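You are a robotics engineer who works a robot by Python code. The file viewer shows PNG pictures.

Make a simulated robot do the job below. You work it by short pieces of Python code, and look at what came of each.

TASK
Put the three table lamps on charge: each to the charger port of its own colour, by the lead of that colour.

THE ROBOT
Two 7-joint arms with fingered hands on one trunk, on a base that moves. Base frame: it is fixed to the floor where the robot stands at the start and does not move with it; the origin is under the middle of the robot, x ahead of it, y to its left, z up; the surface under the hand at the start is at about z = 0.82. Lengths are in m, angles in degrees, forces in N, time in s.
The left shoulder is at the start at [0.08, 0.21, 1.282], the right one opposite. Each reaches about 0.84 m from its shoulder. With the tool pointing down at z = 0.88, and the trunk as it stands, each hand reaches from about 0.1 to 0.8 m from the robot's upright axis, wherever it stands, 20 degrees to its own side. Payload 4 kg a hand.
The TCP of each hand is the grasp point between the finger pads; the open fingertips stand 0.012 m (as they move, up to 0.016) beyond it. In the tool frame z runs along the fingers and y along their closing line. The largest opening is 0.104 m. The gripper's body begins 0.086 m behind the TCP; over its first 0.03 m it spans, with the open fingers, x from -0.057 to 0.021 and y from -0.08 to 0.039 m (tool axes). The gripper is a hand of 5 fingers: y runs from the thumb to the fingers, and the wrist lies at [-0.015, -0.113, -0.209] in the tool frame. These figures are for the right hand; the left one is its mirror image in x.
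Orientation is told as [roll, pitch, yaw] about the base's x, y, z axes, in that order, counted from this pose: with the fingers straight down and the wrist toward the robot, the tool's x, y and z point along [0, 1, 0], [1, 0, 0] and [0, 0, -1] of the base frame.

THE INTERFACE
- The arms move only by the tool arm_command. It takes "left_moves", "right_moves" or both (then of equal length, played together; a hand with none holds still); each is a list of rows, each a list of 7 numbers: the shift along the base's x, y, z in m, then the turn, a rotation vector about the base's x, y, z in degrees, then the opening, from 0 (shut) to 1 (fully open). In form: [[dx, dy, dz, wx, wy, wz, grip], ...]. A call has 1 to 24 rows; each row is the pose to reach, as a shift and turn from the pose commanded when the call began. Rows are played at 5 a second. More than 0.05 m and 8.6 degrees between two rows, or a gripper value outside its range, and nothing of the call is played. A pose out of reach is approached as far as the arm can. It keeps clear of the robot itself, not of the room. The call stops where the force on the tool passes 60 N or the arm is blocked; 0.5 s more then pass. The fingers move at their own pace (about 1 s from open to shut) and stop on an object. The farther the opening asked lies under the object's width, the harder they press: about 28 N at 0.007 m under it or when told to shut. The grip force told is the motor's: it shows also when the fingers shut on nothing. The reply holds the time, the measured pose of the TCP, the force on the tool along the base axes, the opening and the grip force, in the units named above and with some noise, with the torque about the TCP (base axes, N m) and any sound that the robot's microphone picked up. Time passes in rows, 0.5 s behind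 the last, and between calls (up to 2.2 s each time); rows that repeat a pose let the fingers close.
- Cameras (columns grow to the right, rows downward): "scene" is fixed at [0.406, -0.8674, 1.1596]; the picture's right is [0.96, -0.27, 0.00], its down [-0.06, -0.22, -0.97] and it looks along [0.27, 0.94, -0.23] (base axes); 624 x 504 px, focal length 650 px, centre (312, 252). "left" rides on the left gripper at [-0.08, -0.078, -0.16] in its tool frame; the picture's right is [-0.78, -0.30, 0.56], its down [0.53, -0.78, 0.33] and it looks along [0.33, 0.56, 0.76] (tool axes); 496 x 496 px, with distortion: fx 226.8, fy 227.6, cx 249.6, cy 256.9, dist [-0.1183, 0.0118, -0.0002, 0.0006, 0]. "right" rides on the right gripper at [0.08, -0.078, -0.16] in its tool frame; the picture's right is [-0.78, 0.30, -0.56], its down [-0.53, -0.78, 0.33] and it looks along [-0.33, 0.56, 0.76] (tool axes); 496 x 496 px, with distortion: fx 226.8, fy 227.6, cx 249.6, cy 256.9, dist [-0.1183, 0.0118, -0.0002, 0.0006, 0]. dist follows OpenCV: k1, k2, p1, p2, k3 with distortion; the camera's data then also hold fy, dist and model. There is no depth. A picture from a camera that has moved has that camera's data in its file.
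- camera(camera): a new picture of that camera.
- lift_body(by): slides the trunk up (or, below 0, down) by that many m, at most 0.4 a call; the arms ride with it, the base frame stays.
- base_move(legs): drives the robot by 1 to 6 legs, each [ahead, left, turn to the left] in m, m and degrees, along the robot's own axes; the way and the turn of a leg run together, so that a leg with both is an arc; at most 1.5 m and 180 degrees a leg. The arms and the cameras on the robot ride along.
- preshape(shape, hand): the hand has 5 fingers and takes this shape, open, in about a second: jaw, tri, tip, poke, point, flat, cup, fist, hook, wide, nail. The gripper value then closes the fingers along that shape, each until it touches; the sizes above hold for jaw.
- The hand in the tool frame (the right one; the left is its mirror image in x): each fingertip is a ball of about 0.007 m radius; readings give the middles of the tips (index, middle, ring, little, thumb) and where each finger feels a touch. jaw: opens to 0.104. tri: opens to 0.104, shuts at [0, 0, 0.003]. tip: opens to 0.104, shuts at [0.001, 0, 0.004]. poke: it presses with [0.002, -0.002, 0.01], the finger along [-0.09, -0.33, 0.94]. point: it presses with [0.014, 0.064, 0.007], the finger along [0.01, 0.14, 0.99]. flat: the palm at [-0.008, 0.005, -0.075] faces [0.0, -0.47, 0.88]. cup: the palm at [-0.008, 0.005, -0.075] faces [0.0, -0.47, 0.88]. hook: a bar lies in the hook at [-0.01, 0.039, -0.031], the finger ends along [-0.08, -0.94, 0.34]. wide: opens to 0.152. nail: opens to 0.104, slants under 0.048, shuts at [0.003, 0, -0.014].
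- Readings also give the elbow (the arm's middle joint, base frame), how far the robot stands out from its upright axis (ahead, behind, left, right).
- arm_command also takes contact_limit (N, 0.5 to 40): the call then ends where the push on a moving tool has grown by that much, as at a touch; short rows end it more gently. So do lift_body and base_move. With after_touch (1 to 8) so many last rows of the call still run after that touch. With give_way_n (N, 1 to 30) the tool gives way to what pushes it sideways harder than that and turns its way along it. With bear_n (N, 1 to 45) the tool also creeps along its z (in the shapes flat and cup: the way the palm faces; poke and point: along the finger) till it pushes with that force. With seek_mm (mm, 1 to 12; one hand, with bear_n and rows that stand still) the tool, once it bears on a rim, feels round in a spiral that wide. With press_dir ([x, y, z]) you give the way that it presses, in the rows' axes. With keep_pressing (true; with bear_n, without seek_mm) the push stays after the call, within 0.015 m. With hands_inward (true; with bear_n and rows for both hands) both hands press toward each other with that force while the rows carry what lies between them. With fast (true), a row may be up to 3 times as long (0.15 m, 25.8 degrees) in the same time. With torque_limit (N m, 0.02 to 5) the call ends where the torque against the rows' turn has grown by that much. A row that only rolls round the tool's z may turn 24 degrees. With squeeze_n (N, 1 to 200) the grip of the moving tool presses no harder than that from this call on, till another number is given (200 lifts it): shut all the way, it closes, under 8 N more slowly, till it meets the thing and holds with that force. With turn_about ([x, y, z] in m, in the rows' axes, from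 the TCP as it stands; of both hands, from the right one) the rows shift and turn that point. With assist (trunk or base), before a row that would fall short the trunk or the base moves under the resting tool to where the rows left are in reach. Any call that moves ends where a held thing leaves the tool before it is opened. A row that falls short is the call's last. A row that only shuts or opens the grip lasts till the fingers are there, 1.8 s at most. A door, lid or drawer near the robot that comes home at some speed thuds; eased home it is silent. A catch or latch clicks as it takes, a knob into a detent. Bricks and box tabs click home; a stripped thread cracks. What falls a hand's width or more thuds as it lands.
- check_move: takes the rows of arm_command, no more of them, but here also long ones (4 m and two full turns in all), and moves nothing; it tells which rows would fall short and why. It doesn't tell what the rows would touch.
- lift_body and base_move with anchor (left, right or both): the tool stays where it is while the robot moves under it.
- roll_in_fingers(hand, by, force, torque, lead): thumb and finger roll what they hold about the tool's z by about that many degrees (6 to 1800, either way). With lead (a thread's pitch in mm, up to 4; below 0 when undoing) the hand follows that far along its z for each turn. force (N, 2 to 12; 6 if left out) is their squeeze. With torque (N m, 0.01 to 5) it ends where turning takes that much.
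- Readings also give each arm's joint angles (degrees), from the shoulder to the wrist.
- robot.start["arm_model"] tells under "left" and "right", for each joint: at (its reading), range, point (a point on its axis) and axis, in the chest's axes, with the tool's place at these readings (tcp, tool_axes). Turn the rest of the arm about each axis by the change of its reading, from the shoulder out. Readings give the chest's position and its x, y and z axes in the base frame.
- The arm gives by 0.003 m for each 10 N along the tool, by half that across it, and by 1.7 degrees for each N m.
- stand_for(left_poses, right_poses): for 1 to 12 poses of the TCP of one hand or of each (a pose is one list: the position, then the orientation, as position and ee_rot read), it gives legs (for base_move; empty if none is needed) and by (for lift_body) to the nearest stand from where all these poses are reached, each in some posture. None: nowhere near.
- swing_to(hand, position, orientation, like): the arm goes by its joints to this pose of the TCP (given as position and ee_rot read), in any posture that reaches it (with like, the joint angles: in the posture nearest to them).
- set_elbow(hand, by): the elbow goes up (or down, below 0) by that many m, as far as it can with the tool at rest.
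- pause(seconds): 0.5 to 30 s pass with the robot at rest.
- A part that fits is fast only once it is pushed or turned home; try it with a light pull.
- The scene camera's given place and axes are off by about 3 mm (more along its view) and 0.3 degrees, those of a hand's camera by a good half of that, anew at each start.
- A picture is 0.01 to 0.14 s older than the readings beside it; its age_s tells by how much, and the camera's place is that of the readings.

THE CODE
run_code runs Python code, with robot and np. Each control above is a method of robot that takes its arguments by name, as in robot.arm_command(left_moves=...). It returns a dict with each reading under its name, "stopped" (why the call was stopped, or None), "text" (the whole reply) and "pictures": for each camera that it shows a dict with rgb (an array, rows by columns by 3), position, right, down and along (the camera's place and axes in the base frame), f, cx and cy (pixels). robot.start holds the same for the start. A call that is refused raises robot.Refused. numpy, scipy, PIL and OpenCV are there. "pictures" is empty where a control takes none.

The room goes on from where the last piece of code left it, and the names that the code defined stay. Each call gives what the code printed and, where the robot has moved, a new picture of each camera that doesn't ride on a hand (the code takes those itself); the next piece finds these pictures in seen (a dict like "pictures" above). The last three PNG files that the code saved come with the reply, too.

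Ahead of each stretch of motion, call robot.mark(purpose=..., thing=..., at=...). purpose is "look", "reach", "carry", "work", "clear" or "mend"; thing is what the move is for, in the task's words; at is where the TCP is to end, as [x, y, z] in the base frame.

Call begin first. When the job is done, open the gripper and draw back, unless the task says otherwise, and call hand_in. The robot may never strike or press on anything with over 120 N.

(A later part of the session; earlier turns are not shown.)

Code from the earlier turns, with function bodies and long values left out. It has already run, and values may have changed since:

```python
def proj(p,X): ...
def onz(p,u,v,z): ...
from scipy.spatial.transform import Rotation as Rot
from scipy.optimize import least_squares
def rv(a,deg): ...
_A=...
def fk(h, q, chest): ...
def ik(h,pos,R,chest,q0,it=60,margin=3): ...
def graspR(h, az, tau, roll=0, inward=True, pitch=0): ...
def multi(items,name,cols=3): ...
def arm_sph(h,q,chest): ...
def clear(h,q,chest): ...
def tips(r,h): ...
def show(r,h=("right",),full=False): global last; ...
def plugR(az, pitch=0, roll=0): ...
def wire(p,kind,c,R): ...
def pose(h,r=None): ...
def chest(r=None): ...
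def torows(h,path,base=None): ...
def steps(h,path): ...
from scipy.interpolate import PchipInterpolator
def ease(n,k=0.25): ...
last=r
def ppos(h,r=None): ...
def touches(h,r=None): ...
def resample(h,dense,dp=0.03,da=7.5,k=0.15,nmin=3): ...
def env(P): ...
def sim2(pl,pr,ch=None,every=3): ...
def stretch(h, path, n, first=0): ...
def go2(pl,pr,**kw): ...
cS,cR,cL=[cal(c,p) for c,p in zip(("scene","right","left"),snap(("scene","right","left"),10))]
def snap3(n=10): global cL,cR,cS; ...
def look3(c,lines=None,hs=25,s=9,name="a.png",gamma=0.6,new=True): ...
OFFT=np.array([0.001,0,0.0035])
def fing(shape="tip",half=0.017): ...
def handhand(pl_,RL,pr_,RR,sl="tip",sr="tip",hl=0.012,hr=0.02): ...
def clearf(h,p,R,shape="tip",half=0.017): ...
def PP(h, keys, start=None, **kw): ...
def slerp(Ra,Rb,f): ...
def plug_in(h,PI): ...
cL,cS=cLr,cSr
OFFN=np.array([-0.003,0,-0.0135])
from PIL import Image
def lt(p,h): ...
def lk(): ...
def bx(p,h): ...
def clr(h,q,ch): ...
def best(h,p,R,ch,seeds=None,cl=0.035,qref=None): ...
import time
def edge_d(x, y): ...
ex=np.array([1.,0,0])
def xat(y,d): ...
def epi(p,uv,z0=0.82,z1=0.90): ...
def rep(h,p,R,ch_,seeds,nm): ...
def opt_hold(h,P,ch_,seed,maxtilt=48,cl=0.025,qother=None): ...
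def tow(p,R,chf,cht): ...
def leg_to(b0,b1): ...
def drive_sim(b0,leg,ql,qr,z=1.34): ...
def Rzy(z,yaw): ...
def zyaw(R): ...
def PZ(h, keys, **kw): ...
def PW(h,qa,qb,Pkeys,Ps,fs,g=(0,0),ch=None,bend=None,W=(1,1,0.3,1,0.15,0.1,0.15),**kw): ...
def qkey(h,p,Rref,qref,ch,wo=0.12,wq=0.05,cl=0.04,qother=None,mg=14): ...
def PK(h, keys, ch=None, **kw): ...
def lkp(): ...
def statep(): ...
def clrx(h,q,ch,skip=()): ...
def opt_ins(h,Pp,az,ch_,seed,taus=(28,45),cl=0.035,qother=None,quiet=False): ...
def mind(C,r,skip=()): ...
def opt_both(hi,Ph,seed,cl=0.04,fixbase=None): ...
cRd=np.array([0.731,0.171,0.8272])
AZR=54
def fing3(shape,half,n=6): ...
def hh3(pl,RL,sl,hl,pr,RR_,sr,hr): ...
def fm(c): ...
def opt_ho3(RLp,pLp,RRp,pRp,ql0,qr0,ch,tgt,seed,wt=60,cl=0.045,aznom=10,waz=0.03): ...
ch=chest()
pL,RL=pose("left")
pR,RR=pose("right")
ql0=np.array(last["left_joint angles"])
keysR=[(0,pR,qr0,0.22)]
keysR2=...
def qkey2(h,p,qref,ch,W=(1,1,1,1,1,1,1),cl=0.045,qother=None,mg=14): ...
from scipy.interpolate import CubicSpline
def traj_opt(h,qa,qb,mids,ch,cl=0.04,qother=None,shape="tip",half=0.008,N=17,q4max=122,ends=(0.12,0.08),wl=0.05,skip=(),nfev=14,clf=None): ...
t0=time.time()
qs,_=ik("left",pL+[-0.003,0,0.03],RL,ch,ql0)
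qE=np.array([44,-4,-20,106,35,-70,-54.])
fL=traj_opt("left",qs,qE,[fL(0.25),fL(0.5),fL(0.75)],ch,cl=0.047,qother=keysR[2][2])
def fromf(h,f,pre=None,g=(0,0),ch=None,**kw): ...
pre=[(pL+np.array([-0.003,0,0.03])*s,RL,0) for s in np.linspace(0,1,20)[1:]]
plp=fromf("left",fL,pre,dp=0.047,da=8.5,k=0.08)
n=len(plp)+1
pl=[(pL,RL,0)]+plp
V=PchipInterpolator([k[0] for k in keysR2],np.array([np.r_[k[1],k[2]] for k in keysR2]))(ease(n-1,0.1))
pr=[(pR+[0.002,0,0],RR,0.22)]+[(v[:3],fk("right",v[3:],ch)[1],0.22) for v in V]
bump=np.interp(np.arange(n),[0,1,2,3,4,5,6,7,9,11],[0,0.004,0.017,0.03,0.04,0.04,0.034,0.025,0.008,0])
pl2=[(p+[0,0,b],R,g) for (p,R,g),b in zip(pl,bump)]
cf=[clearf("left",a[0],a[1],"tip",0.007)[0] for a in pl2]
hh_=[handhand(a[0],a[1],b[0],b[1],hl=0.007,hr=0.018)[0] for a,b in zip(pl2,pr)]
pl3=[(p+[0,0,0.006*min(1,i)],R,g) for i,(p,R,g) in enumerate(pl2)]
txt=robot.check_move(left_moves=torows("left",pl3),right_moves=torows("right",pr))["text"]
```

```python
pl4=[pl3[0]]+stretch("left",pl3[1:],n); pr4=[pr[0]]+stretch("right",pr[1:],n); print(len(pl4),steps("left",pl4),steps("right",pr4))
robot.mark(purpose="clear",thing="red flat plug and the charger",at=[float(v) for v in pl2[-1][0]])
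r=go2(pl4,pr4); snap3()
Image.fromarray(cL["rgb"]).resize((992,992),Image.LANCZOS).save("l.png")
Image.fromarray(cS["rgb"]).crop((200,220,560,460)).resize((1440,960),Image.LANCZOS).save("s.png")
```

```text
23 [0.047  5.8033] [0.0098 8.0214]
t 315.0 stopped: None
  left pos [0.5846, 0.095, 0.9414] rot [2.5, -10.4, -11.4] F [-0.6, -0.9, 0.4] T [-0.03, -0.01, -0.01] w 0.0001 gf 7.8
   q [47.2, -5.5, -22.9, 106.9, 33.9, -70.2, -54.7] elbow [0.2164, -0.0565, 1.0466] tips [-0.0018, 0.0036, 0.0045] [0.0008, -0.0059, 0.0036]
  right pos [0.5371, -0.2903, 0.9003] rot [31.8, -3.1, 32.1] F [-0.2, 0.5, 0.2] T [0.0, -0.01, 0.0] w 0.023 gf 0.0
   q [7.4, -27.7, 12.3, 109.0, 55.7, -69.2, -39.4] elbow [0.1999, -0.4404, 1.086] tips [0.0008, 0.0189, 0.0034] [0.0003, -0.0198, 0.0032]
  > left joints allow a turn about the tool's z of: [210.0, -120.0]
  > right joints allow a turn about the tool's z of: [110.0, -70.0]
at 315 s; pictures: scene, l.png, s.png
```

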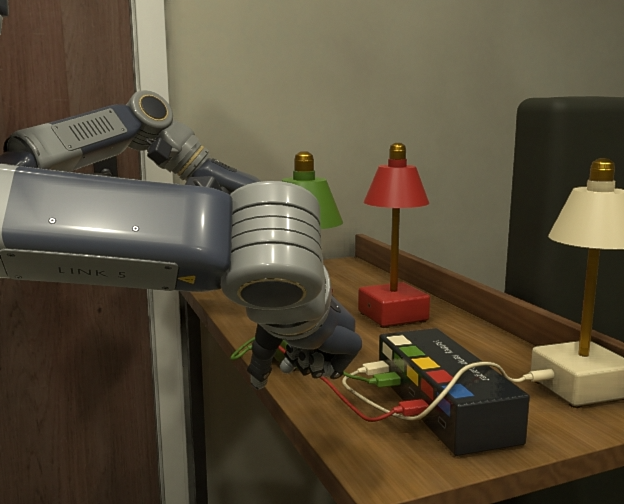

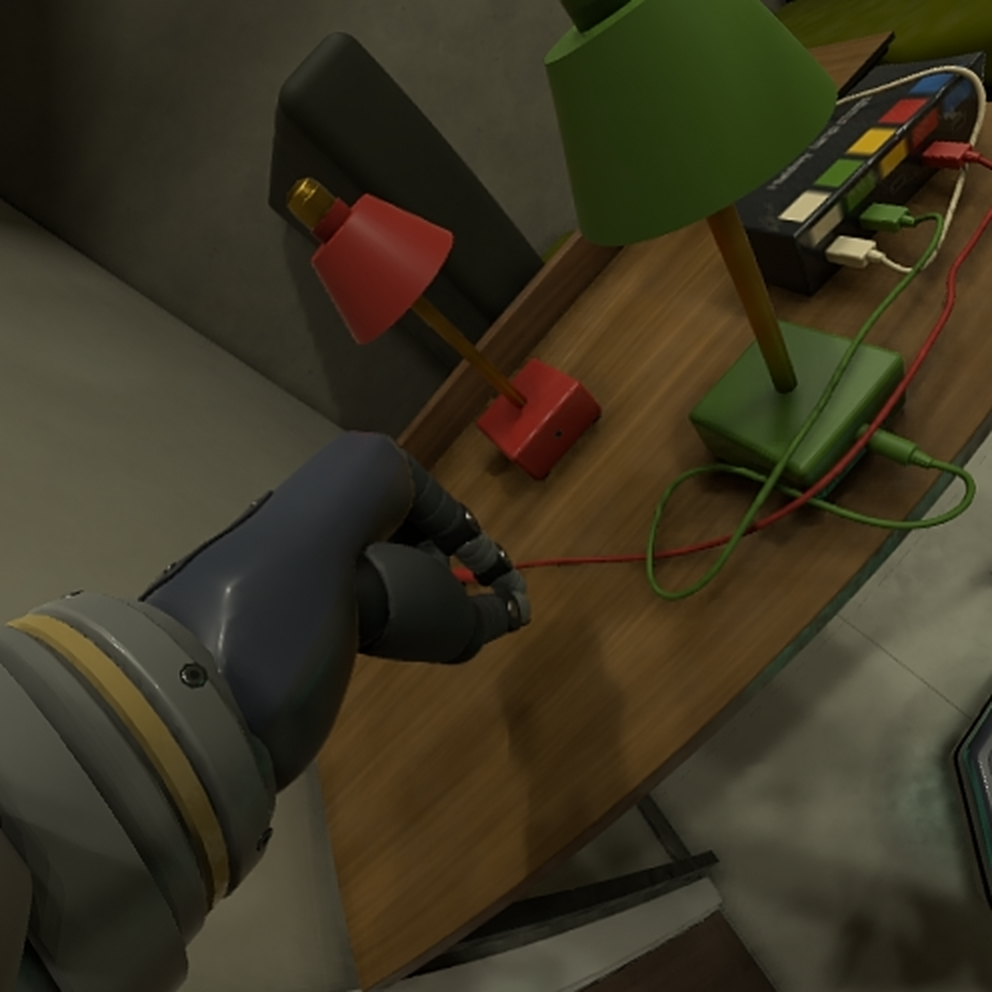

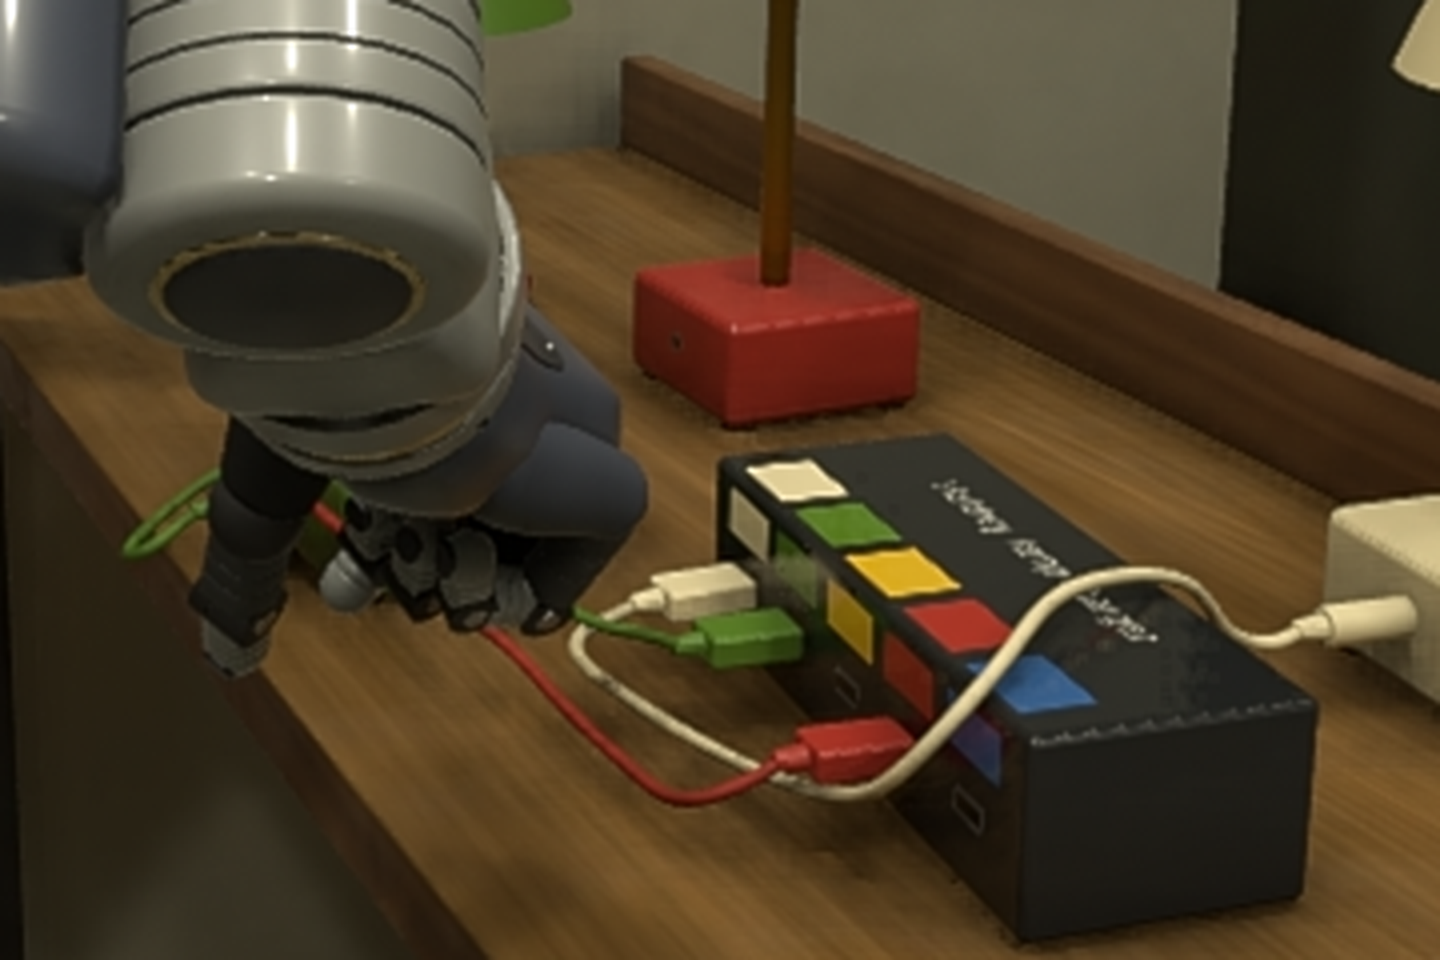

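```python
robot.mark(purpose="reach",thing="red lead's round plug",at=[0.725,0.165,0.82])
r=robot.preshape(shape="nail",hand="left"); show(r,("left",)); snap3()
u,v=proj(cL,cRd)[0]; print(u,v,proj(cS,cRd),proj(cR,cRd))
multi([(cL,(int(u-30),int(v-25),int(u+45),int(v+25)),10,dict(gamma=0.6))],"a.png",1)
Image.fromarray(cR["rgb"]).resize((992,992),Image.LANCZOS).save("r.png")
Image.fromarray(cL["rgb"]).resize((992,992),Image.LANCZOS).save("l.png")
```

```text
t 315.9 stopped: None
  left pos [0.5858, 0.0952, 0.942] rot [2.5, -10.4, -11.4] F [0.7, -0.7, -0.5] T [0.02, 0.0, 0.01] w 0.0972 gf 0.1
   q [47.3, -5.4, -22.9, 107.0, 34.0, -70.3, -54.7] elbow [0.2164, -0.0565, 1.0466] tips [0.0001, 0.0563, 0.0034] [0.0002, -0.0558, 0.0035]
233.97506990017035 286.45019446701207 [[324.3503 293.0104]] [[181.706  132.0467]]
at 316 s; pictures: scene, a.png, r.png, l.png
```

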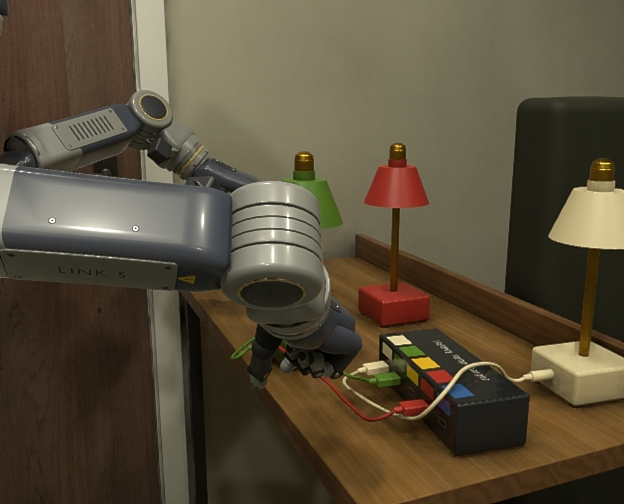

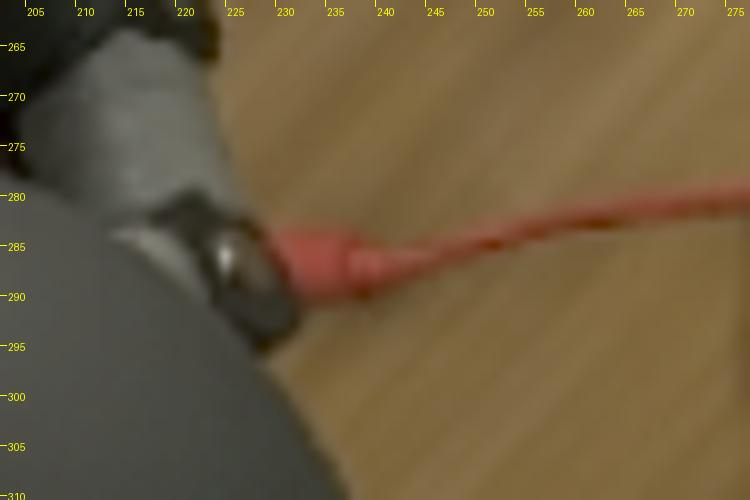

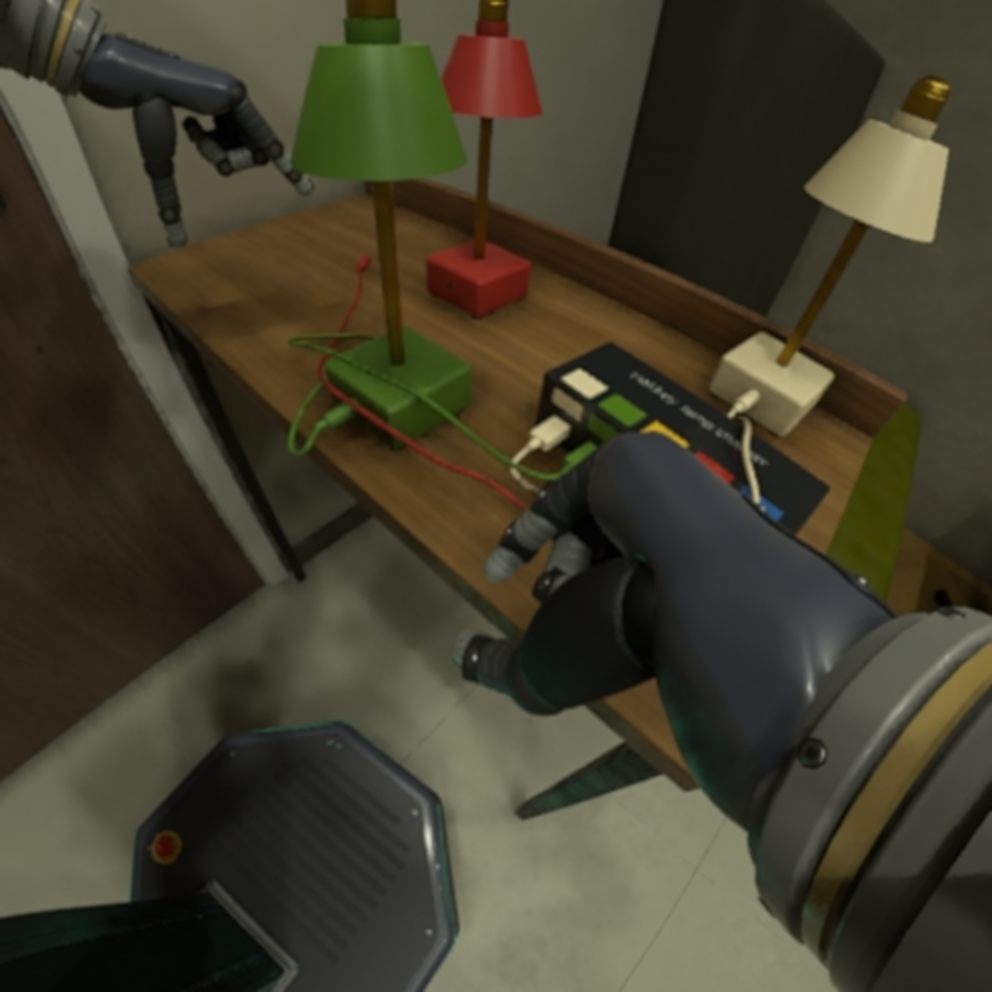

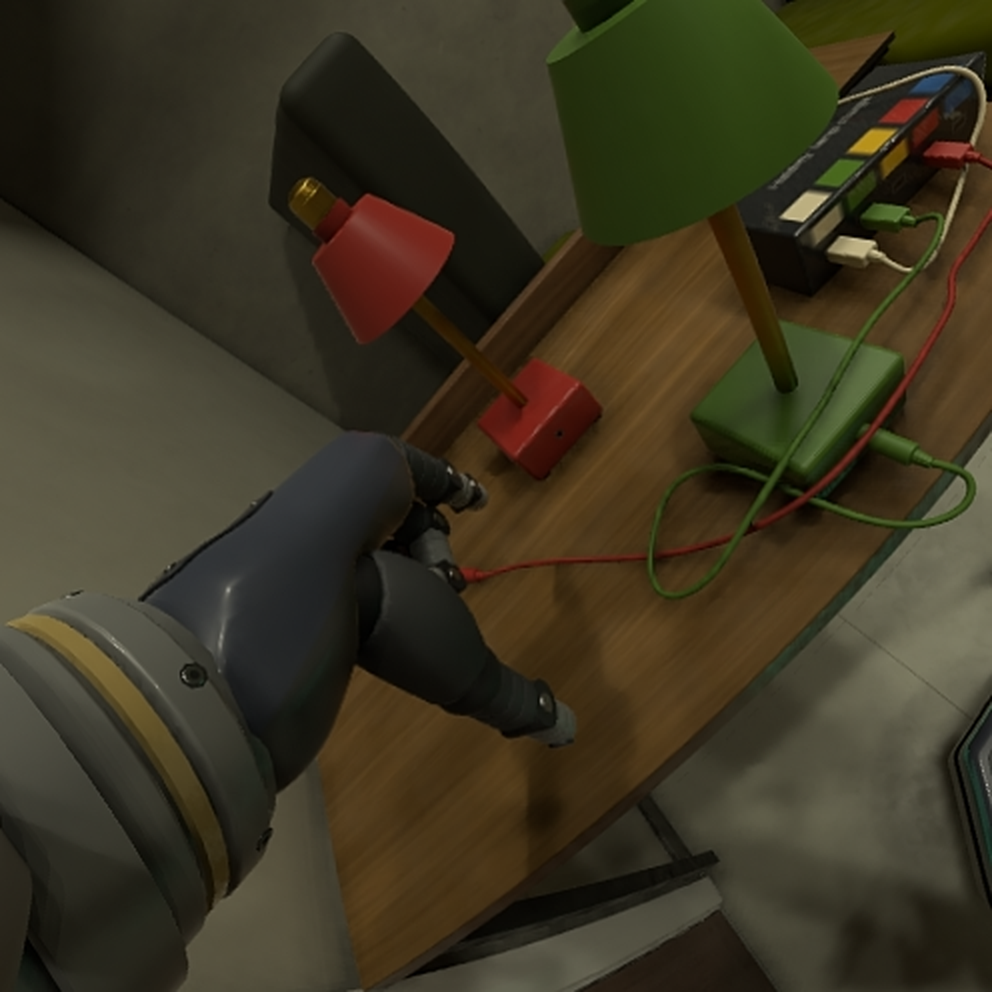

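```python
xr=np.r_[cRd,AZR,0,0]
multi([(cR,(165,115,198,148),16,dict(gamma=0.7,lines=wire(cR,"round",cRd,plugR(AZR)))),(cL,(220,272,256,302),16,dict(gamma=0.7,lines=wire(cL,"round",cRd,plugR(AZR))))],"a.png",2)
ch=chest()
R2=rv(ex,112)@graspR("right",0,-15,0,False); p2=np.array([0.0085,0,0])-R2@OFFT; Rn=graspR("left",0,43); pn=np.array([-0.0065,0,0.0015])-Rn@OFFN
print(hh3(pn,Rn,"nail",0.012,p2,R2,"tip",0.0165),hh3(pn,Rn,"nail",0.017,p2,R2,"tip",0.0115))
H2=opt_ho3(Rn,pn,R2,p2,np.array([35,10,-25,75,55,-70,-124.]),np.array([-15,10,-16,70,55,-55,70.]),ch,np.array([0.495,0.025,0.92]),np.r_[[43,-20,-3,97,58,-101,-146],[-13,-2,-15,76,63,-65,96]],wt=120,cl=0.045)
```

```text
(3.7, 'mid1', 'thumb0') (4.0, 'index0', 'thumb0')
  HO 17 [  42.  -17.   -5.   98.   58. -100. -144.] [-13.  -1. -15.  76.  64. -63.  94.] [ 0.482 -0.023  0.898] [  1.   8. -16.] 0.16 (0.088, 'lamp_g', 'hand') (0.041, 'table', 'hand') (0.054, 'hand', 'hand') elb [ 0.18 -0.11  1.06] [ 0.33 -0.44  1.04]
at 316 s; pictures: a.png
```

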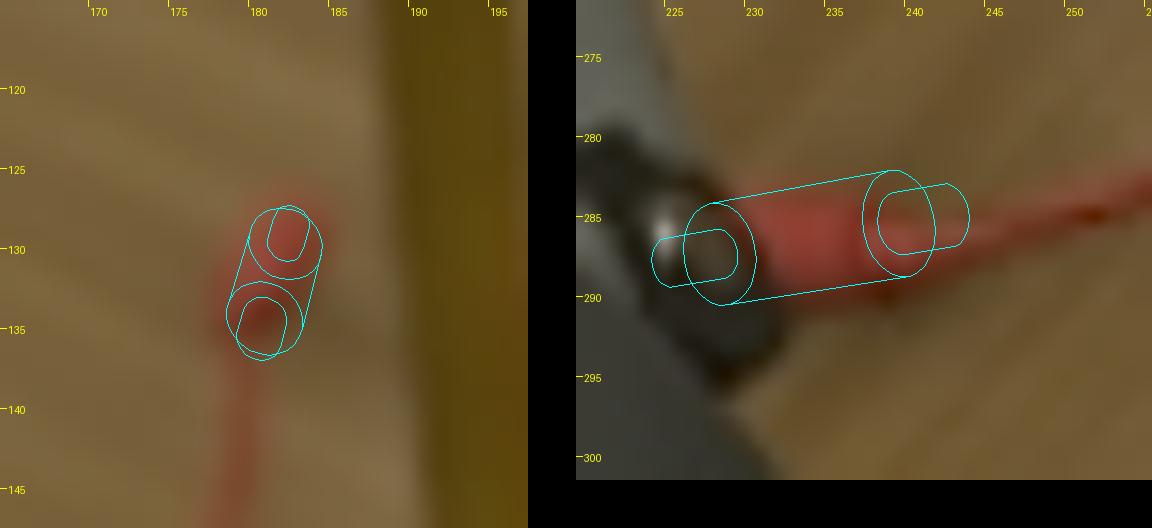

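```python
pL,RL=pose("left"); pR,RR=pose("right"); ql0=np.array(last["left_joint angles"]); qr0=np.array(last["right_joint angles"])
cRd=np.array([0.7325,0.175,0.8272]); AZR=46; aRr=plugR(AZR)[:,0]
RPk=graspR("left",AZR,42); pPk=cRd-aRr*0.006+[0,0,0.002]-RPk@OFFN; pre=pPk+[0,0,0.032]; print(pPk)
qlH,qrH,cH,RpH=H2; RRH=RpH@R2
pW=np.array([0.495,-0.115,0.925]); qW,ok=ik("right",pW,RRH,ch,qrH); print(qW.round(),ok,clear("right",qW,ch),clearf("right",pW,RRH))
prp=PK("right",[(0,pR,qr0,0.22),(0.5,np.array([0.505,-0.215,0.915]),(qr0+qW)/2,0.21),(1,pW,qW,0.2)],dp=0.04,da=8.4,k=0.08)
n=len(prp)
plp=PP("left",[(0,pL,RL,1.0),(0.5,np.array([0.67,0.135,0.895]),slerp(RL,RPk,0.6),0.45),(0.85,pre+[-0.008,-0.005,0.008],slerp(RL,RPk,0.96),0.27),(1,pre,RPk,0.25)],dp=0.02,da=5,k=0.2)
plp=stretch("left",plp,n)
qlT,qrT=sim2(plp,prp,every=3)
print([clearf("right",a[0],a[1],"tip",0.018)[0] for a in prp]); print([clearf("left",a[0],a[1],"nail",0.007+0.05*a[2])[0] for a in plp])
print(robot.check_move(left_moves=torows("left",plp),right_moves=torows("right",prp))["text"])
```

```text
[0.7362 0.1788 0.8212]
[ -4. -11.  -5.  89.  61. -81.  89.] True (0.066, 'table', 'hand') (0.069, 'table', 'index2')
right 17 [0.0136 8.3276]
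left rows 17 max step [0.0144 3.8068]
0 True True [ 47.  -4. -24. 106.  33. -69. -55.] [  8. -27.  12. 108.  56. -70. -36.] [(0.095, 'lamp_g', 'hand'), (0.089, 'table', 'hand'), (0.27, 'upper', 'upper')]
3 True True [ 45.  -2. -25. 101.  33. -64. -61.] [ 10. -25.  10. 104.  58. -76. -16.] [(0.094, 'lamp_g', 'hand'), (0.069, 'table', 'hand'), (0.278, 'upper', 'upper')]
6 True True [ 43.   3. -27.  93.  33. -57. -70.] [ 11. -22.   5. 100.  58. -80.   7.] [(0.097, 'lamp_g', 'hand'), (0.058, 'table', 'hand'), (0.288, 'hand', 'hand')]
9 True True [ 41.   8. -29.  85.  35. -49. -80.] [ 11. -20.  -0.  96.  58. -82.  31.] [(0.087, 'lamp_r', 'hand'), (0.062, 'table', 'hand'), (0.27, 'hand', 'hand')]
12 True True [ 39.  14. -31.  74.  40. -41. -91.] [ 11. -17.  -7.  93.  58. -83.  56.] [(0.07, 'base_r', 'hand'), (0.062, 'table', 'hand'), (0.258, 'hand', 'hand')]
15 True True [  37.   19.  -33.   64.   46.  -35. -102.] [ 10. -12. -14.  90.  58. -83.  84.] [(0.054, 'base_r', 'hand'), (0.065, 'table', 'hand'), (0.244, 'hand', 'hand')]
16 True True [  37.   19.  -33.   63.   47.  -34. -103.] [ 10. -12. -16.  89.  58. -83.  88.] [(0.052, 'base_r', 'hand'), (0.066, 'table', 'hand'), (0.242, 'hand', 'hand')]
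worst [(0.052, 'base_r', 'hand', 16), (0.057, 'table', 'hand', 7), (0.242, 'hand', 'hand', 16)]
[0.073, 0.076, 0.073, 0.069, 0.065, 0.064, 0.062, 0.059, 0.057, 0.055, 0.055, 0.056, 0.056, 0.059, 0.064, 0.068, 0.069]
[0.094, 0.093, 0.092, 0.09, 0.088, 0.085, 0.083, 0.077, 0.068, 0.06, 0.054, 0.05, 0.047, 0.044, 0.041, 0.035, 0.032]
every row is in reach
left fingertips at the last pose, as now bent (base frame): [[0.778, 0.143, 0.85], [0.716, 0.165, 0.894], [0.718, 0.172, 0.91], [0.72, 0.175, 0.923], [0.695, 0.223, 0.85]]
right fingertips at the last pose, as now bent (base frame): [[0.491, -0.11, 0.905], [0.501, -0.164, 0.922], [0.487, -0.176, 0.926], [0.478, -0.186, 0.927], [0.497, -0.115, 0.944]]
at 316 s; pictures: scene
```

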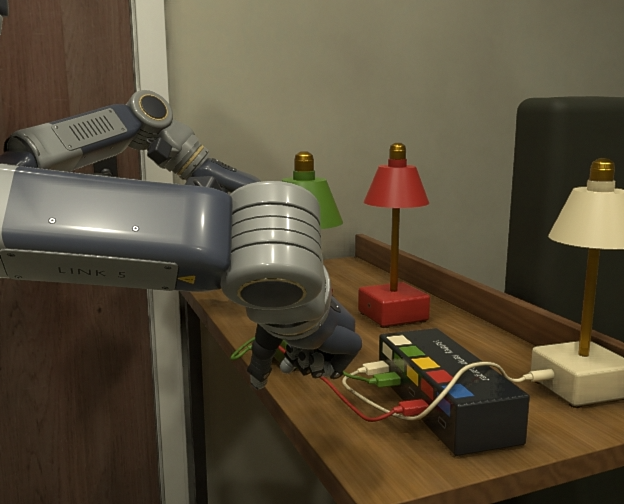

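```python
r=go2(plp,prp)
look3(cRd,lines=lambda p: wire(p,"round",cRd,plugR(AZR))+lt(p,"left"),hs=32,s=9)
print(((tips(last,"left")[[0,4]]-cRd)@plugR(AZR)).round(4))
```

```text
t 319.9 stopped: None
  left pos [0.7371, 0.1813, 0.8521] rot [42.1, -0.1, -44.6] F [-0.3, 0.1, -0.1] T [-0.03, 0.01, -0.01] w 0.0259 gf 0.1
   q [39.2, 19.8, -35.7, 62.8, 49.5, -34.2, -104.6] elbow [0.2907, 0.0592, 1.0534] tips [-0.0017, 0.0199, -0.0124] [-0.0021, -0.0211, -0.0146]
  right pos [0.4941, -0.1137, 0.9225] rot [-138.8, 79.8, 147.4] F [0.0, -0.6, 0.0] T [0.02, 0.02, 0.02] w 0.0213 gf 0.0
   q [9.7, -12.4, -15.7, 89.6, 58.3, -83.0, 87.3] elbow [0.274, -0.4358, 1.0561] tips [-0.0007, 0.0174, 0.0041] [-0.0005, -0.0187, 0.0029]
  > left joints allow a turn about the tool's z of: [170.0, -360.0]
  > right joints allow a turn about the tool's z of: [100.0, -150.0]
[[-0.0021 -0.0187  0.033 ]
 [-0.0034  0.0223  0.0343]]
at 320 s; pictures: scene, a.png
```

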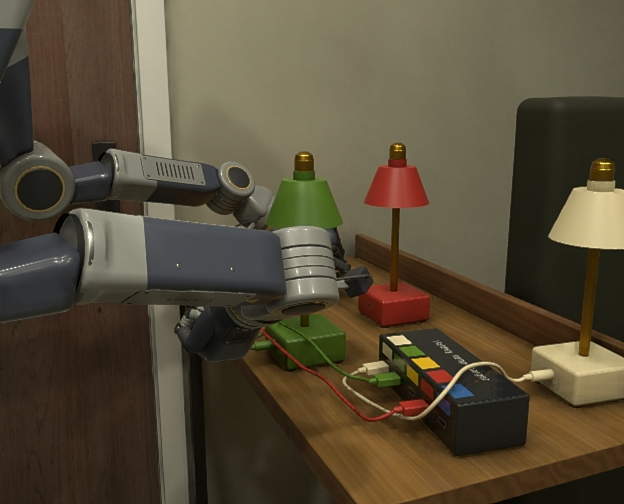

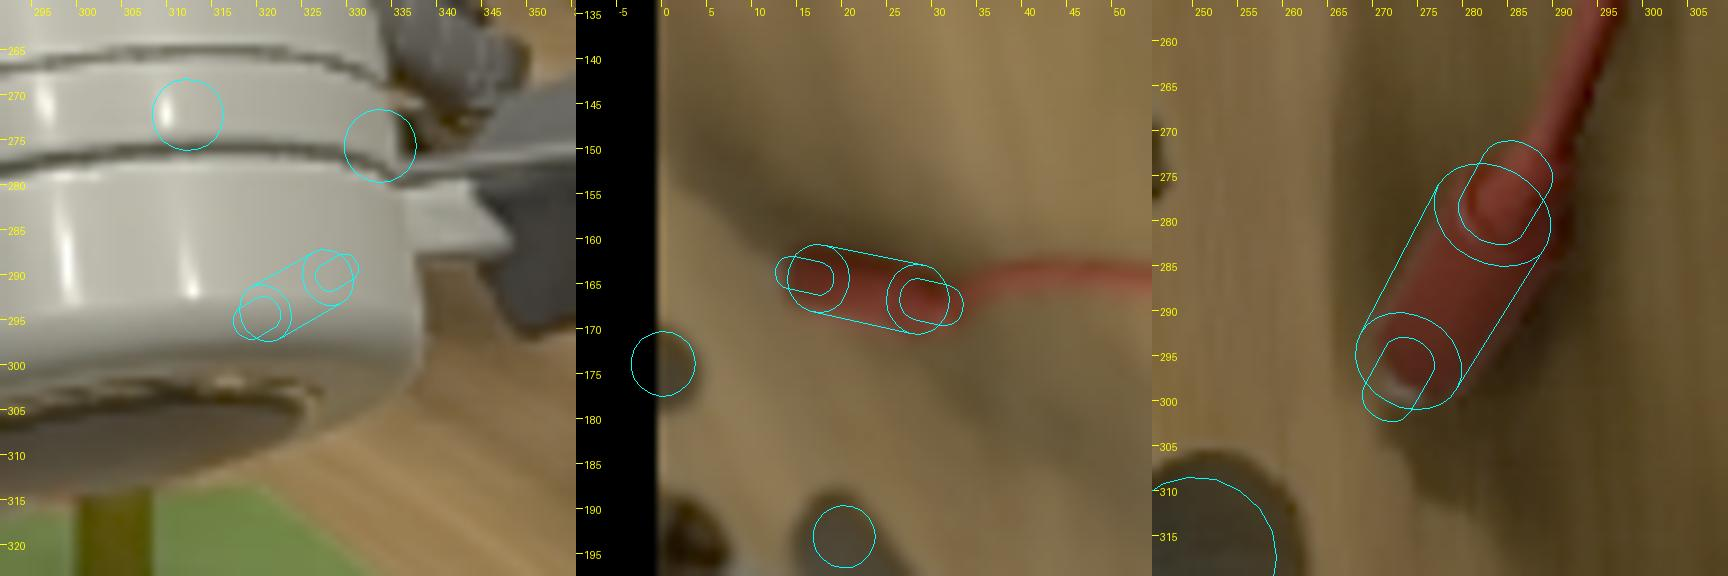

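```python
A=onz(cL,274.4,294.2,0.8272);B=onz(cL,284.6,278.3,0.8272); print(A,B,np.linalg.norm(A-B),np.degrees(np.arctan2(*(A-B)[[1,0]])))
cRd2=(A+B)/2; print(((cRd2-cRd)@plugR(AZR)*1000).round(1))
cRd=cRd2; Rr=plugR(AZR)
pL,RL=pose("left"); tp=tips(last,"left")[[0,4]].mean(0)
tgt=cRd-aRr*0.006; d=tgt-tp; d[2]=(0.8215+0.007-0.004)-tp[2]; print(d)
rows=[[d[0]*min(1,s*1.8),d[1]*min(1,s*1.8),d[2]*s,0,0,0,0.22] for s in (0.2,0.42,0.62,0.78,0.9,1.0)]
r=robot.arm_command(left_moves=[[float(v) for v in x] for x in rows],contact_limit=2.5); show(r,("left",))
print(((tips(last,"left")[[0,4]]-cRd)@Rr).round(4))
look3(cRd,lines=lambda p: wire(p,"round",cRd,Rr)+lt(p,"left"),hs=32,s=9)
```

```text
[0.741  0.1832 0.8272] [0.721  0.164  0.8272] 0.027766629384442243 43.719663278828975
[-2.1  0.1  0. ]
[-0.0025 -0.005  -0.0363]
t 322.1 stopped: stopped in row 6 (left hand): the force on the tool changed by as much as was asked; the commanded pose now lies on the row's line, as far along as the tool got
  left pos [0.7328, 0.1762, 0.819] rot [41.9, -0.2, -44.4] F [-0.1, 0.0, 0.6] T [-0.04, -0.01, 0.02] w 0.023 gf 0.2
   q [37.8, 19.6, -36.0, 56.6, 55.9, -29.3, -111.7] elbow [0.2842, 0.0573, 1.0535] tips [-0.0032, 0.019, -0.0129] [-0.0018, -0.0189, -0.0151]
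  > left joints allow a turn about the tool's z of: [160.0, -20.0]
  > stopped in row 6 (left hand): the force on the tool changed by as much as was asked; the commanded pose now lies on the row's line, as far along as the tool got
[[-0.008  -0.0184 -0.0007]
 [-0.0081  0.0195  0.0018]]
at 322 s; pictures: scene, a.png
```

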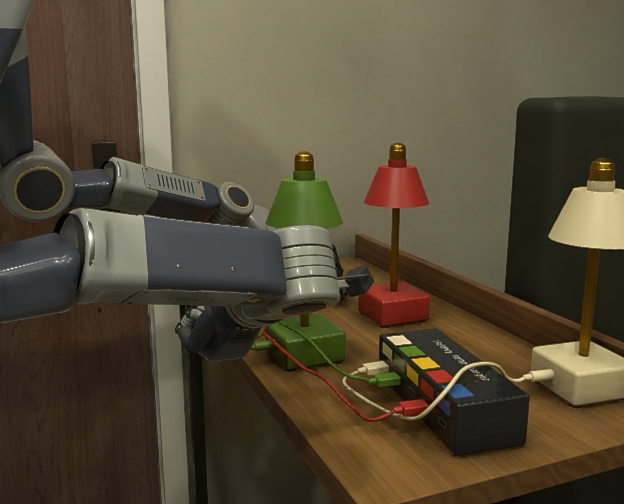

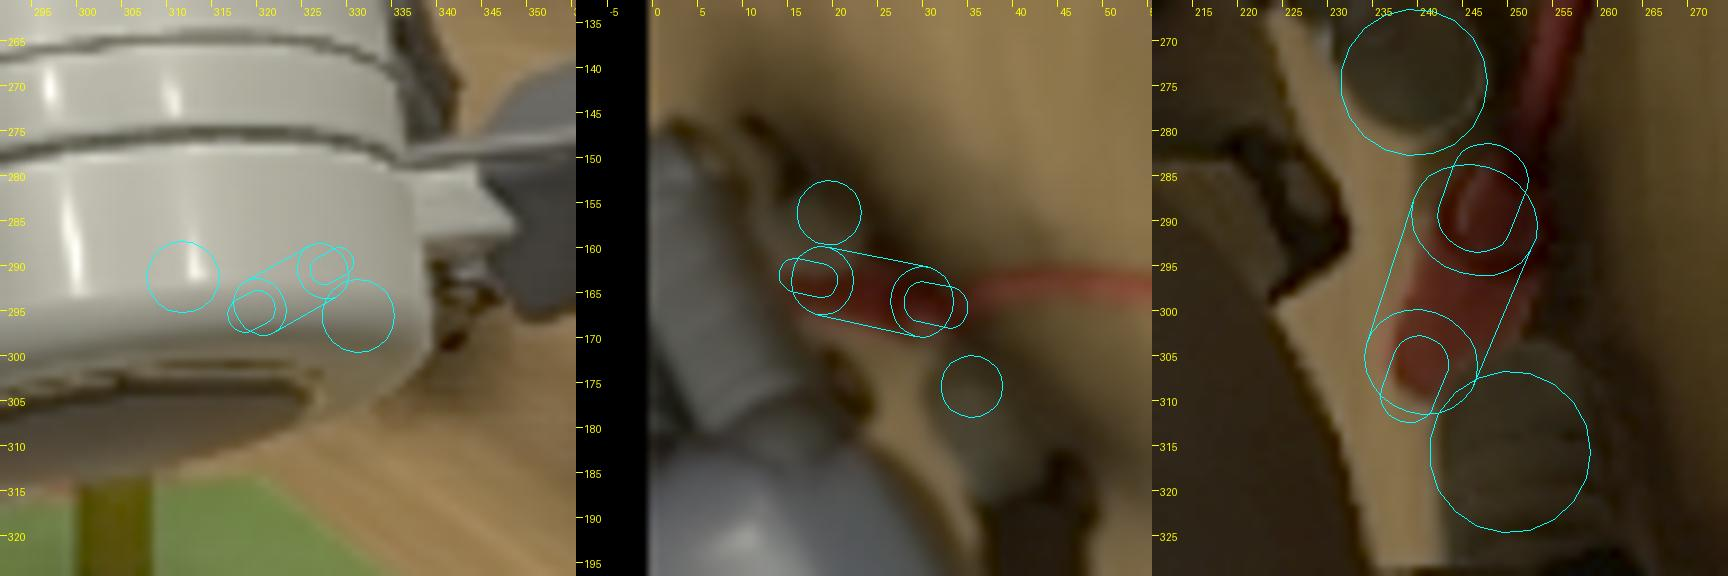

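```python
r=robot.arm_command(left_moves=[[0,0,0,0,0,0,0.22]]*2+[[0,0,0,0,0,0,0]]*2,bear_n=3.5,press_dir=[0,0,-1],squeeze_n=6.5); show(r,("left",))
print(((tips(last,"left")[[0,4]]-cRd)@Rr).round(4))
if last["left_width"]>0.004:
    robot.mark(purpose="carry",thing="red lead's round plug to the red lamp",at=[0.5,0.01,0.9])
    r=robot.arm_command(left_moves=[[-0.002*i,-0.002*i,0.008*i,0,0,0,0] for i in (1,2,3,4)]); show(r,("left",))
pp=ppos("left"); cP=pp+aRr*0.007+[0,0,-0.0015]
look3(cP,lines=lambda p: wire(p,"round",cP,Rr)+lt(p,"left"),hs=32,s=9)
```

```text
t 323.4 stopped: None
  left pos [0.7353, 0.1748, 0.8201] rot [42.0, -0.2, -44.5] F [0.2, -1.6, 4.4] T [-0.05, 0.04, -0.01] w 0.0103 gf 2.1
   q [37.6, 19.7, -36.0, 56.4, 56.4, -29.0, -112.0] elbow [0.2842, 0.0573, 1.0535] tips [-0.0025, 0.0101, -0.013] [-0.0021, -0.0131, -0.0143]
  > left_touch: [[-0.0057, 0.0059, -0.0071], -, -, -, [-0.0049, -0.0065, -0.0123]]
  > left joints allow a turn about the tool's z of: [160.0, -20.0]
[[-0.0068 -0.0122  0.0009]
 [-0.0071  0.011   0.0021]]
t 324.6 stopped: None
  left pos [0.7262, 0.1677, 0.8494] rot [42.0, -0.1, -44.5] F [0.2, 0.1, -1.5] T [0.04, -0.01, -0.01] w 0.0078 gf 2.7
   q [39.7, 16.3, -35.3, 65.9, 47.0, -34.4, -104.1] elbow [0.2761, 0.0442, 1.0509] tips [-0.0027, 0.0099, -0.0141] [-0.0033, -0.0131, -0.0149]
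  > left_touch: [[-0.0026, 0.0053, -0.0119], -, -, -, [-0.0029, -0.0065, -0.0137]]
  > left joints allow a turn about the tool's z of: [180.0, -30.0]
at 325 s; pictures: scene, a.png
```

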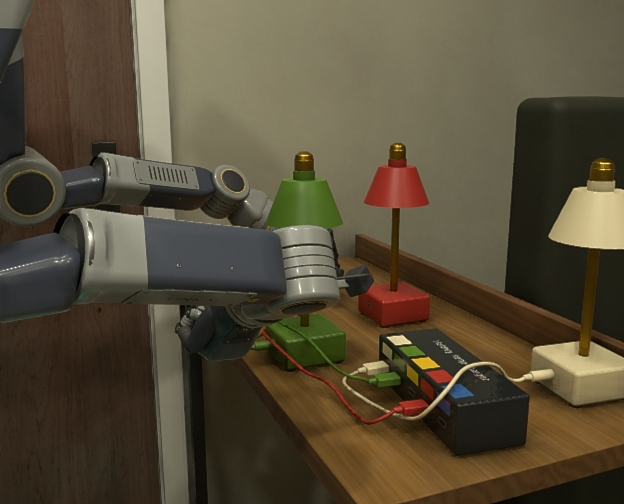

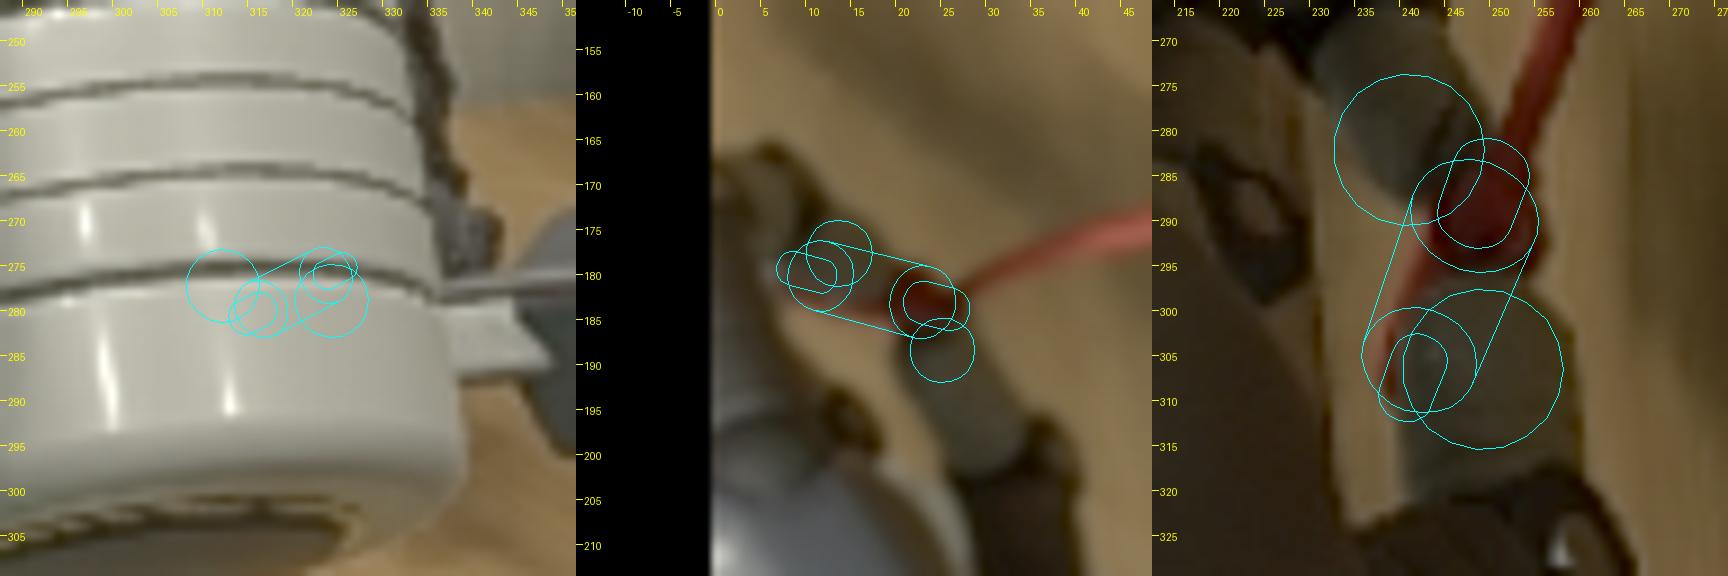

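```python
ch=chest(); pL,RL=pose("left"); pR,RR=pose("right"); ql0=np.array(last["left_joint angles"]); qr0=np.array(last["right_joint angles"])
cP=touches("left").mean(0)+aRr*0.0068; print(cP,ppos("left"))
PLUG_L=(RL.T@(cP-pL),RL.T@Rr)
Rn=PLUG_L[1].T; pn=-Rn@PLUG_L[0]; print(Rn.round(2),pn.round(4))
H2=opt_ho3(Rn,pn,R2,p2,np.array([35,10,-25,75,55,-70,-124.]),qr0,ch,np.array([0.497,0.015,0.912]),np.r_[[43,-20,-3,97,58,-101,-146],[0,-2,-15,76,63,-65,90]],wt=200,cl=0.03)
qlH,qrH,cH,RpH=H2; RLH=RpH@Rn; pLH=cH+RpH@pn
path=PP("left",[(0,pL,RL,0),(1,np.array([0.645,0.15,0.865]),slerp(RL,RLH,0.22),0),(2,np.array([0.555,0.105,0.885]),slerp(RL,RLH,0.58),0),(3,pLH,RLH,0)],dp=0.024,da=6.5,k=0.2)
qlT,qrT=sim2(path,None,every=2)
print([clearf("left",a[0],a[1],"nail",0.012)[0] for a in path]); print(handhand(pLH,RLH,pR,RR,"nail","tip",0.012,0.018))
print(robot.check_move(left_moves=torows("left",path))["text"])
```

```text
[0.7231 0.1655 0.8571] [0.7167 0.1603 0.8582]
[[ 0.74 -0.01  0.67]
 [-0.01 -1.   -0.01]
 [ 0.67  0.   -0.74]] [ 0.0038 -0.0007 -0.0077]
  HO 3 [  34.  -12.    1.   98.   57. -100. -142.] [ -3.   4. -29.  70.  73. -57.  89.] [0.498 0.009 0.909] [  1.   7. -11.] 0.03 (0.083, 'lamp_g', 'hand') (0.029, 'lamp_g', 'hand') (0.054, 'hand', 'hand') elb [ 0.19 -0.08  1.05] [ 0.36 -0.43  1.04]
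left rows 18 max step [0.0208 3.5697]
0 True True [  41.   16.  -35.   67.   48.  -35. -105.] [ 10. -12. -16.  90.  58. -83.  87.] [(0.052, 'table', 'hand'), (0.068, 'table', 'hand'), (0.23, 'hand', 'hand')]
2 True True [  46.   11.  -35.   72.   50.  -42. -112.] [ 10. -12. -16.  90.  58. -83.  87.] [(0.058, 'table', 'hand'), (0.068, 'table', 'hand'), (0.233, 'hand', 'hand')]
4 True True [  52.    6.  -32.   79.   52.  -53. -121.] [ 10. -12. -16.  90.  58. -83.  87.] [(0.067, 'table', 'hand'), (0.068, 'table', 'hand'), (0.239, 'fore', 'hand')]
6 True True [  58.    1.  -29.   84.   53.  -66. -129.] [ 10. -12. -16.  90.  58. -83.  87.] [(0.076, 'table', 'hand'), (0.068, 'table', 'hand'), (0.236, 'fore', 'hand')]
8 True True [  61.   -2.  -26.   88.   53.  -78. -135.] [ 10. -12. -16.  90.  58. -83.  87.] [(0.085, 'table', 'hand'), (0.068, 'table', 'hand'), (0.223, 'hand', 'hand')]
10 True True [  63.   -5.  -23.   91.   53.  -88. -139.] [ 10. -12. -16.  90.  58. -83.  87.] [(0.095, 'table', 'hand'), (0.068, 'table', 'hand'), (0.203, 'hand', 'hand')]
12 True True [  63.   -8.  -21.   94.   53.  -97. -143.] [ 10. -12. -16.  90.  58. -83.  87.] [(0.104, 'lamp_g', 'hand'), (0.068, 'table', 'hand'), (0.18, 'hand', 'hand')]
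14 True True [  62.  -11.  -21.   97.   52. -102. -145.] [ 10. -12. -16.  90.  58. -83.  87.] [(0.091, 'lamp_g', 'hand'), (0.068, 'table', 'hand'), (0.156, 'hand', 'hand')]
16 True True [  61.  -13.  -21.   98.   51. -105. -146.] [ 10. -12. -16.  90.  58. -83.  87.] [(0.084, 'lamp_g', 'hand'), (0.068, 'table', 'hand'), (0.141, 'hand', 'hand')]
17 True True [  61.  -13.  -21.   98.   51. -105. -146.] [ 10. -12. -16.  90.  58. -83.  87.] [(0.083, 'lamp_g', 'hand'), (0.068, 'table', 'hand'), (0.138, 'hand', 'hand')]
worst [(0.052, 'table', 'hand', 0), (0.068, 'table', 'hand', 0), (0.138, 'hand', 'hand', 17)]
[0.029, 0.031, 0.034, 0.038, 0.043, 0.047, 0.05, 0.054, 0.058, 0.061, 0.064, 0.068, 0.073, 0.077, 0.082, 0.086, 0.087, 0.086]
(0.0653, 'index2', 'thumb0')
every row is in reach
left fingertips at the last pose, as now bent (base frame): [[0.49, -0.002, 0.913], [0.476, 0.019, 0.949], [0.485, 0.025, 0.964], [0.491, 0.028, 0.975], [0.489, 0.021, 0.91]]
at 325 s; pictures: scene
```

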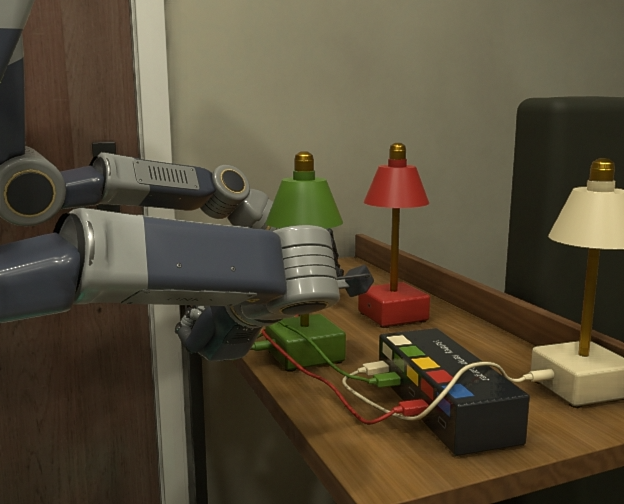

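```python
cH=cH+[-0.007,-0.002,0]; pLH=cH+RpH@pn; RRH=RpH@R2; pRH=cH+RpH@p2; pRpre=pRH-RRH[:,2]*0.042
path=PP("left",[(0,pL,RL,0),(1,np.array([0.645,0.15,0.865]),slerp(RL,RLH,0.22),0),(2,np.array([0.553,0.103,0.885]),slerp(RL,RLH,0.58),0),(3,pLH,RLH,0)],dp=0.024,da=6.5,k=0.2)
n=len(path); k0=n-8
pr=[(pR,RR,0.2)]*k0+[(pR+(pRpre-pR)*s,slerp(RR,RRH,s),0.2) for s in ease(8,0.3)]
sim2(path,pr,every=30)
hh_=[hh3(a[0],a[1],"nail",0.012,b[0],b[1],"tip",0.018) for a,b in zip(path[-6:],pr[-6:])]; print(hh_)
print([hh3(pLH,RLH,"nail",0.012,pRH-RRH[:,2]*s,RRH,"tip",0.017) for s in (0.03,0.02,0.012,0.006,0)])
if min(hh_)[0]>4:
    r=go2(path,pr)
    x=plug_in("left",PLUG_L); print(x.round(4))
    look3(x[:3],lines=lambda p: wire(p,"round",x[:3],plugR(*x[3:]))+lt(p,"left"),hs=36,s=8)
    Image.fromarray(cL["rgb"]).resize((992,992),Image.LANCZOS).save("l.png")
    Image.fromarray(cR["rgb"]).resize((992,992),Image.LANCZOS).save("r.png")
```

```text
left rows 18 max step [0.0214 3.5697]
0 True True [  41.   16.  -35.   67.   48.  -35. -105.] [ 10. -12. -16.  89.  58. -83.  87.] [(0.052, 'table', 'hand'), (0.066, 'table', 'hand'), (0.231, 'hand', 'hand')]
17 True True [  61.  -14.  -20.   99.   50. -106. -147.] [  5.  -1. -27.  72.  71. -64.  84.] [(0.088, 'lamp_g', 'hand'), (0.028, 'table', 'hand'), (0.088, 'hand', 'hand')]
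worst [(0.052, 'table', 'hand', 0), (0.028, 'table', 'hand', 17), (0.088, 'hand', 'hand', 17)]
[(93.6, 'index2', 'index0'), (66.0, 'index2', 'thumb0'), (41.0, 'index2', 'thumb0'), (24.9, 'index1', 'thumb0'), (14.9, 'index1', 'thumb0'), (13.0, 'index1', 'thumb0')]
[(8.0, 'index1', 'thumb0'), (6.8, 'index0', 'thumb0'), (6.5, 'index0', 'thumb0'), (5.9, 'mid1', 'thumb0'), (3.7, 'mid2', 'thumb0')]
t 329.2 stopped: None
  left pos [0.493, 0.0052, 0.9016] rot [35.1, -11.0, -87.8] F [0.5, 0.3, -0.6] T [-0.01, -0.02, 0.0] w 0.0065 gf 3.0
   q [60.9, -14.7, -18.9, 100.2, 50.5, -106.6, -147.2] elbow [0.2157, -0.109, 1.0585] tips [-0.0035, 0.0085, -0.0135] [-0.0033, -0.0131, -0.0149]
  right pos [0.5096, -0.0369, 0.8973] rot [-162.6, 77.1, 122.7] F [0.5, 1.0, 0.5] T [0.01, -0.02, -0.03] w 0.0213 gf 0.1
   q [4.5, -1.8, -26.8, 72.8, 70.1, -64.5, 84.1] elbow [0.3291, -0.4367, 1.0401] tips [-0.0007, 0.0174, 0.0041] [-0.0005, -0.0187, 0.0029]
  > left_touch: [[-0.0027, 0.0049, -0.0106], -, -, -, [-0.0028, -0.0072, -0.0134]]
  > left joints allow a turn about the tool's z of: [50.0, -140.0]
  > right joints allow a turn about the tool's z of: [80.0, -90.0]
[  0.4901   0.0073   0.9094   1.3716  -6.8676 -10.9196]
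at 330 s; pictures: scene, a.png, l.png, r.png
```

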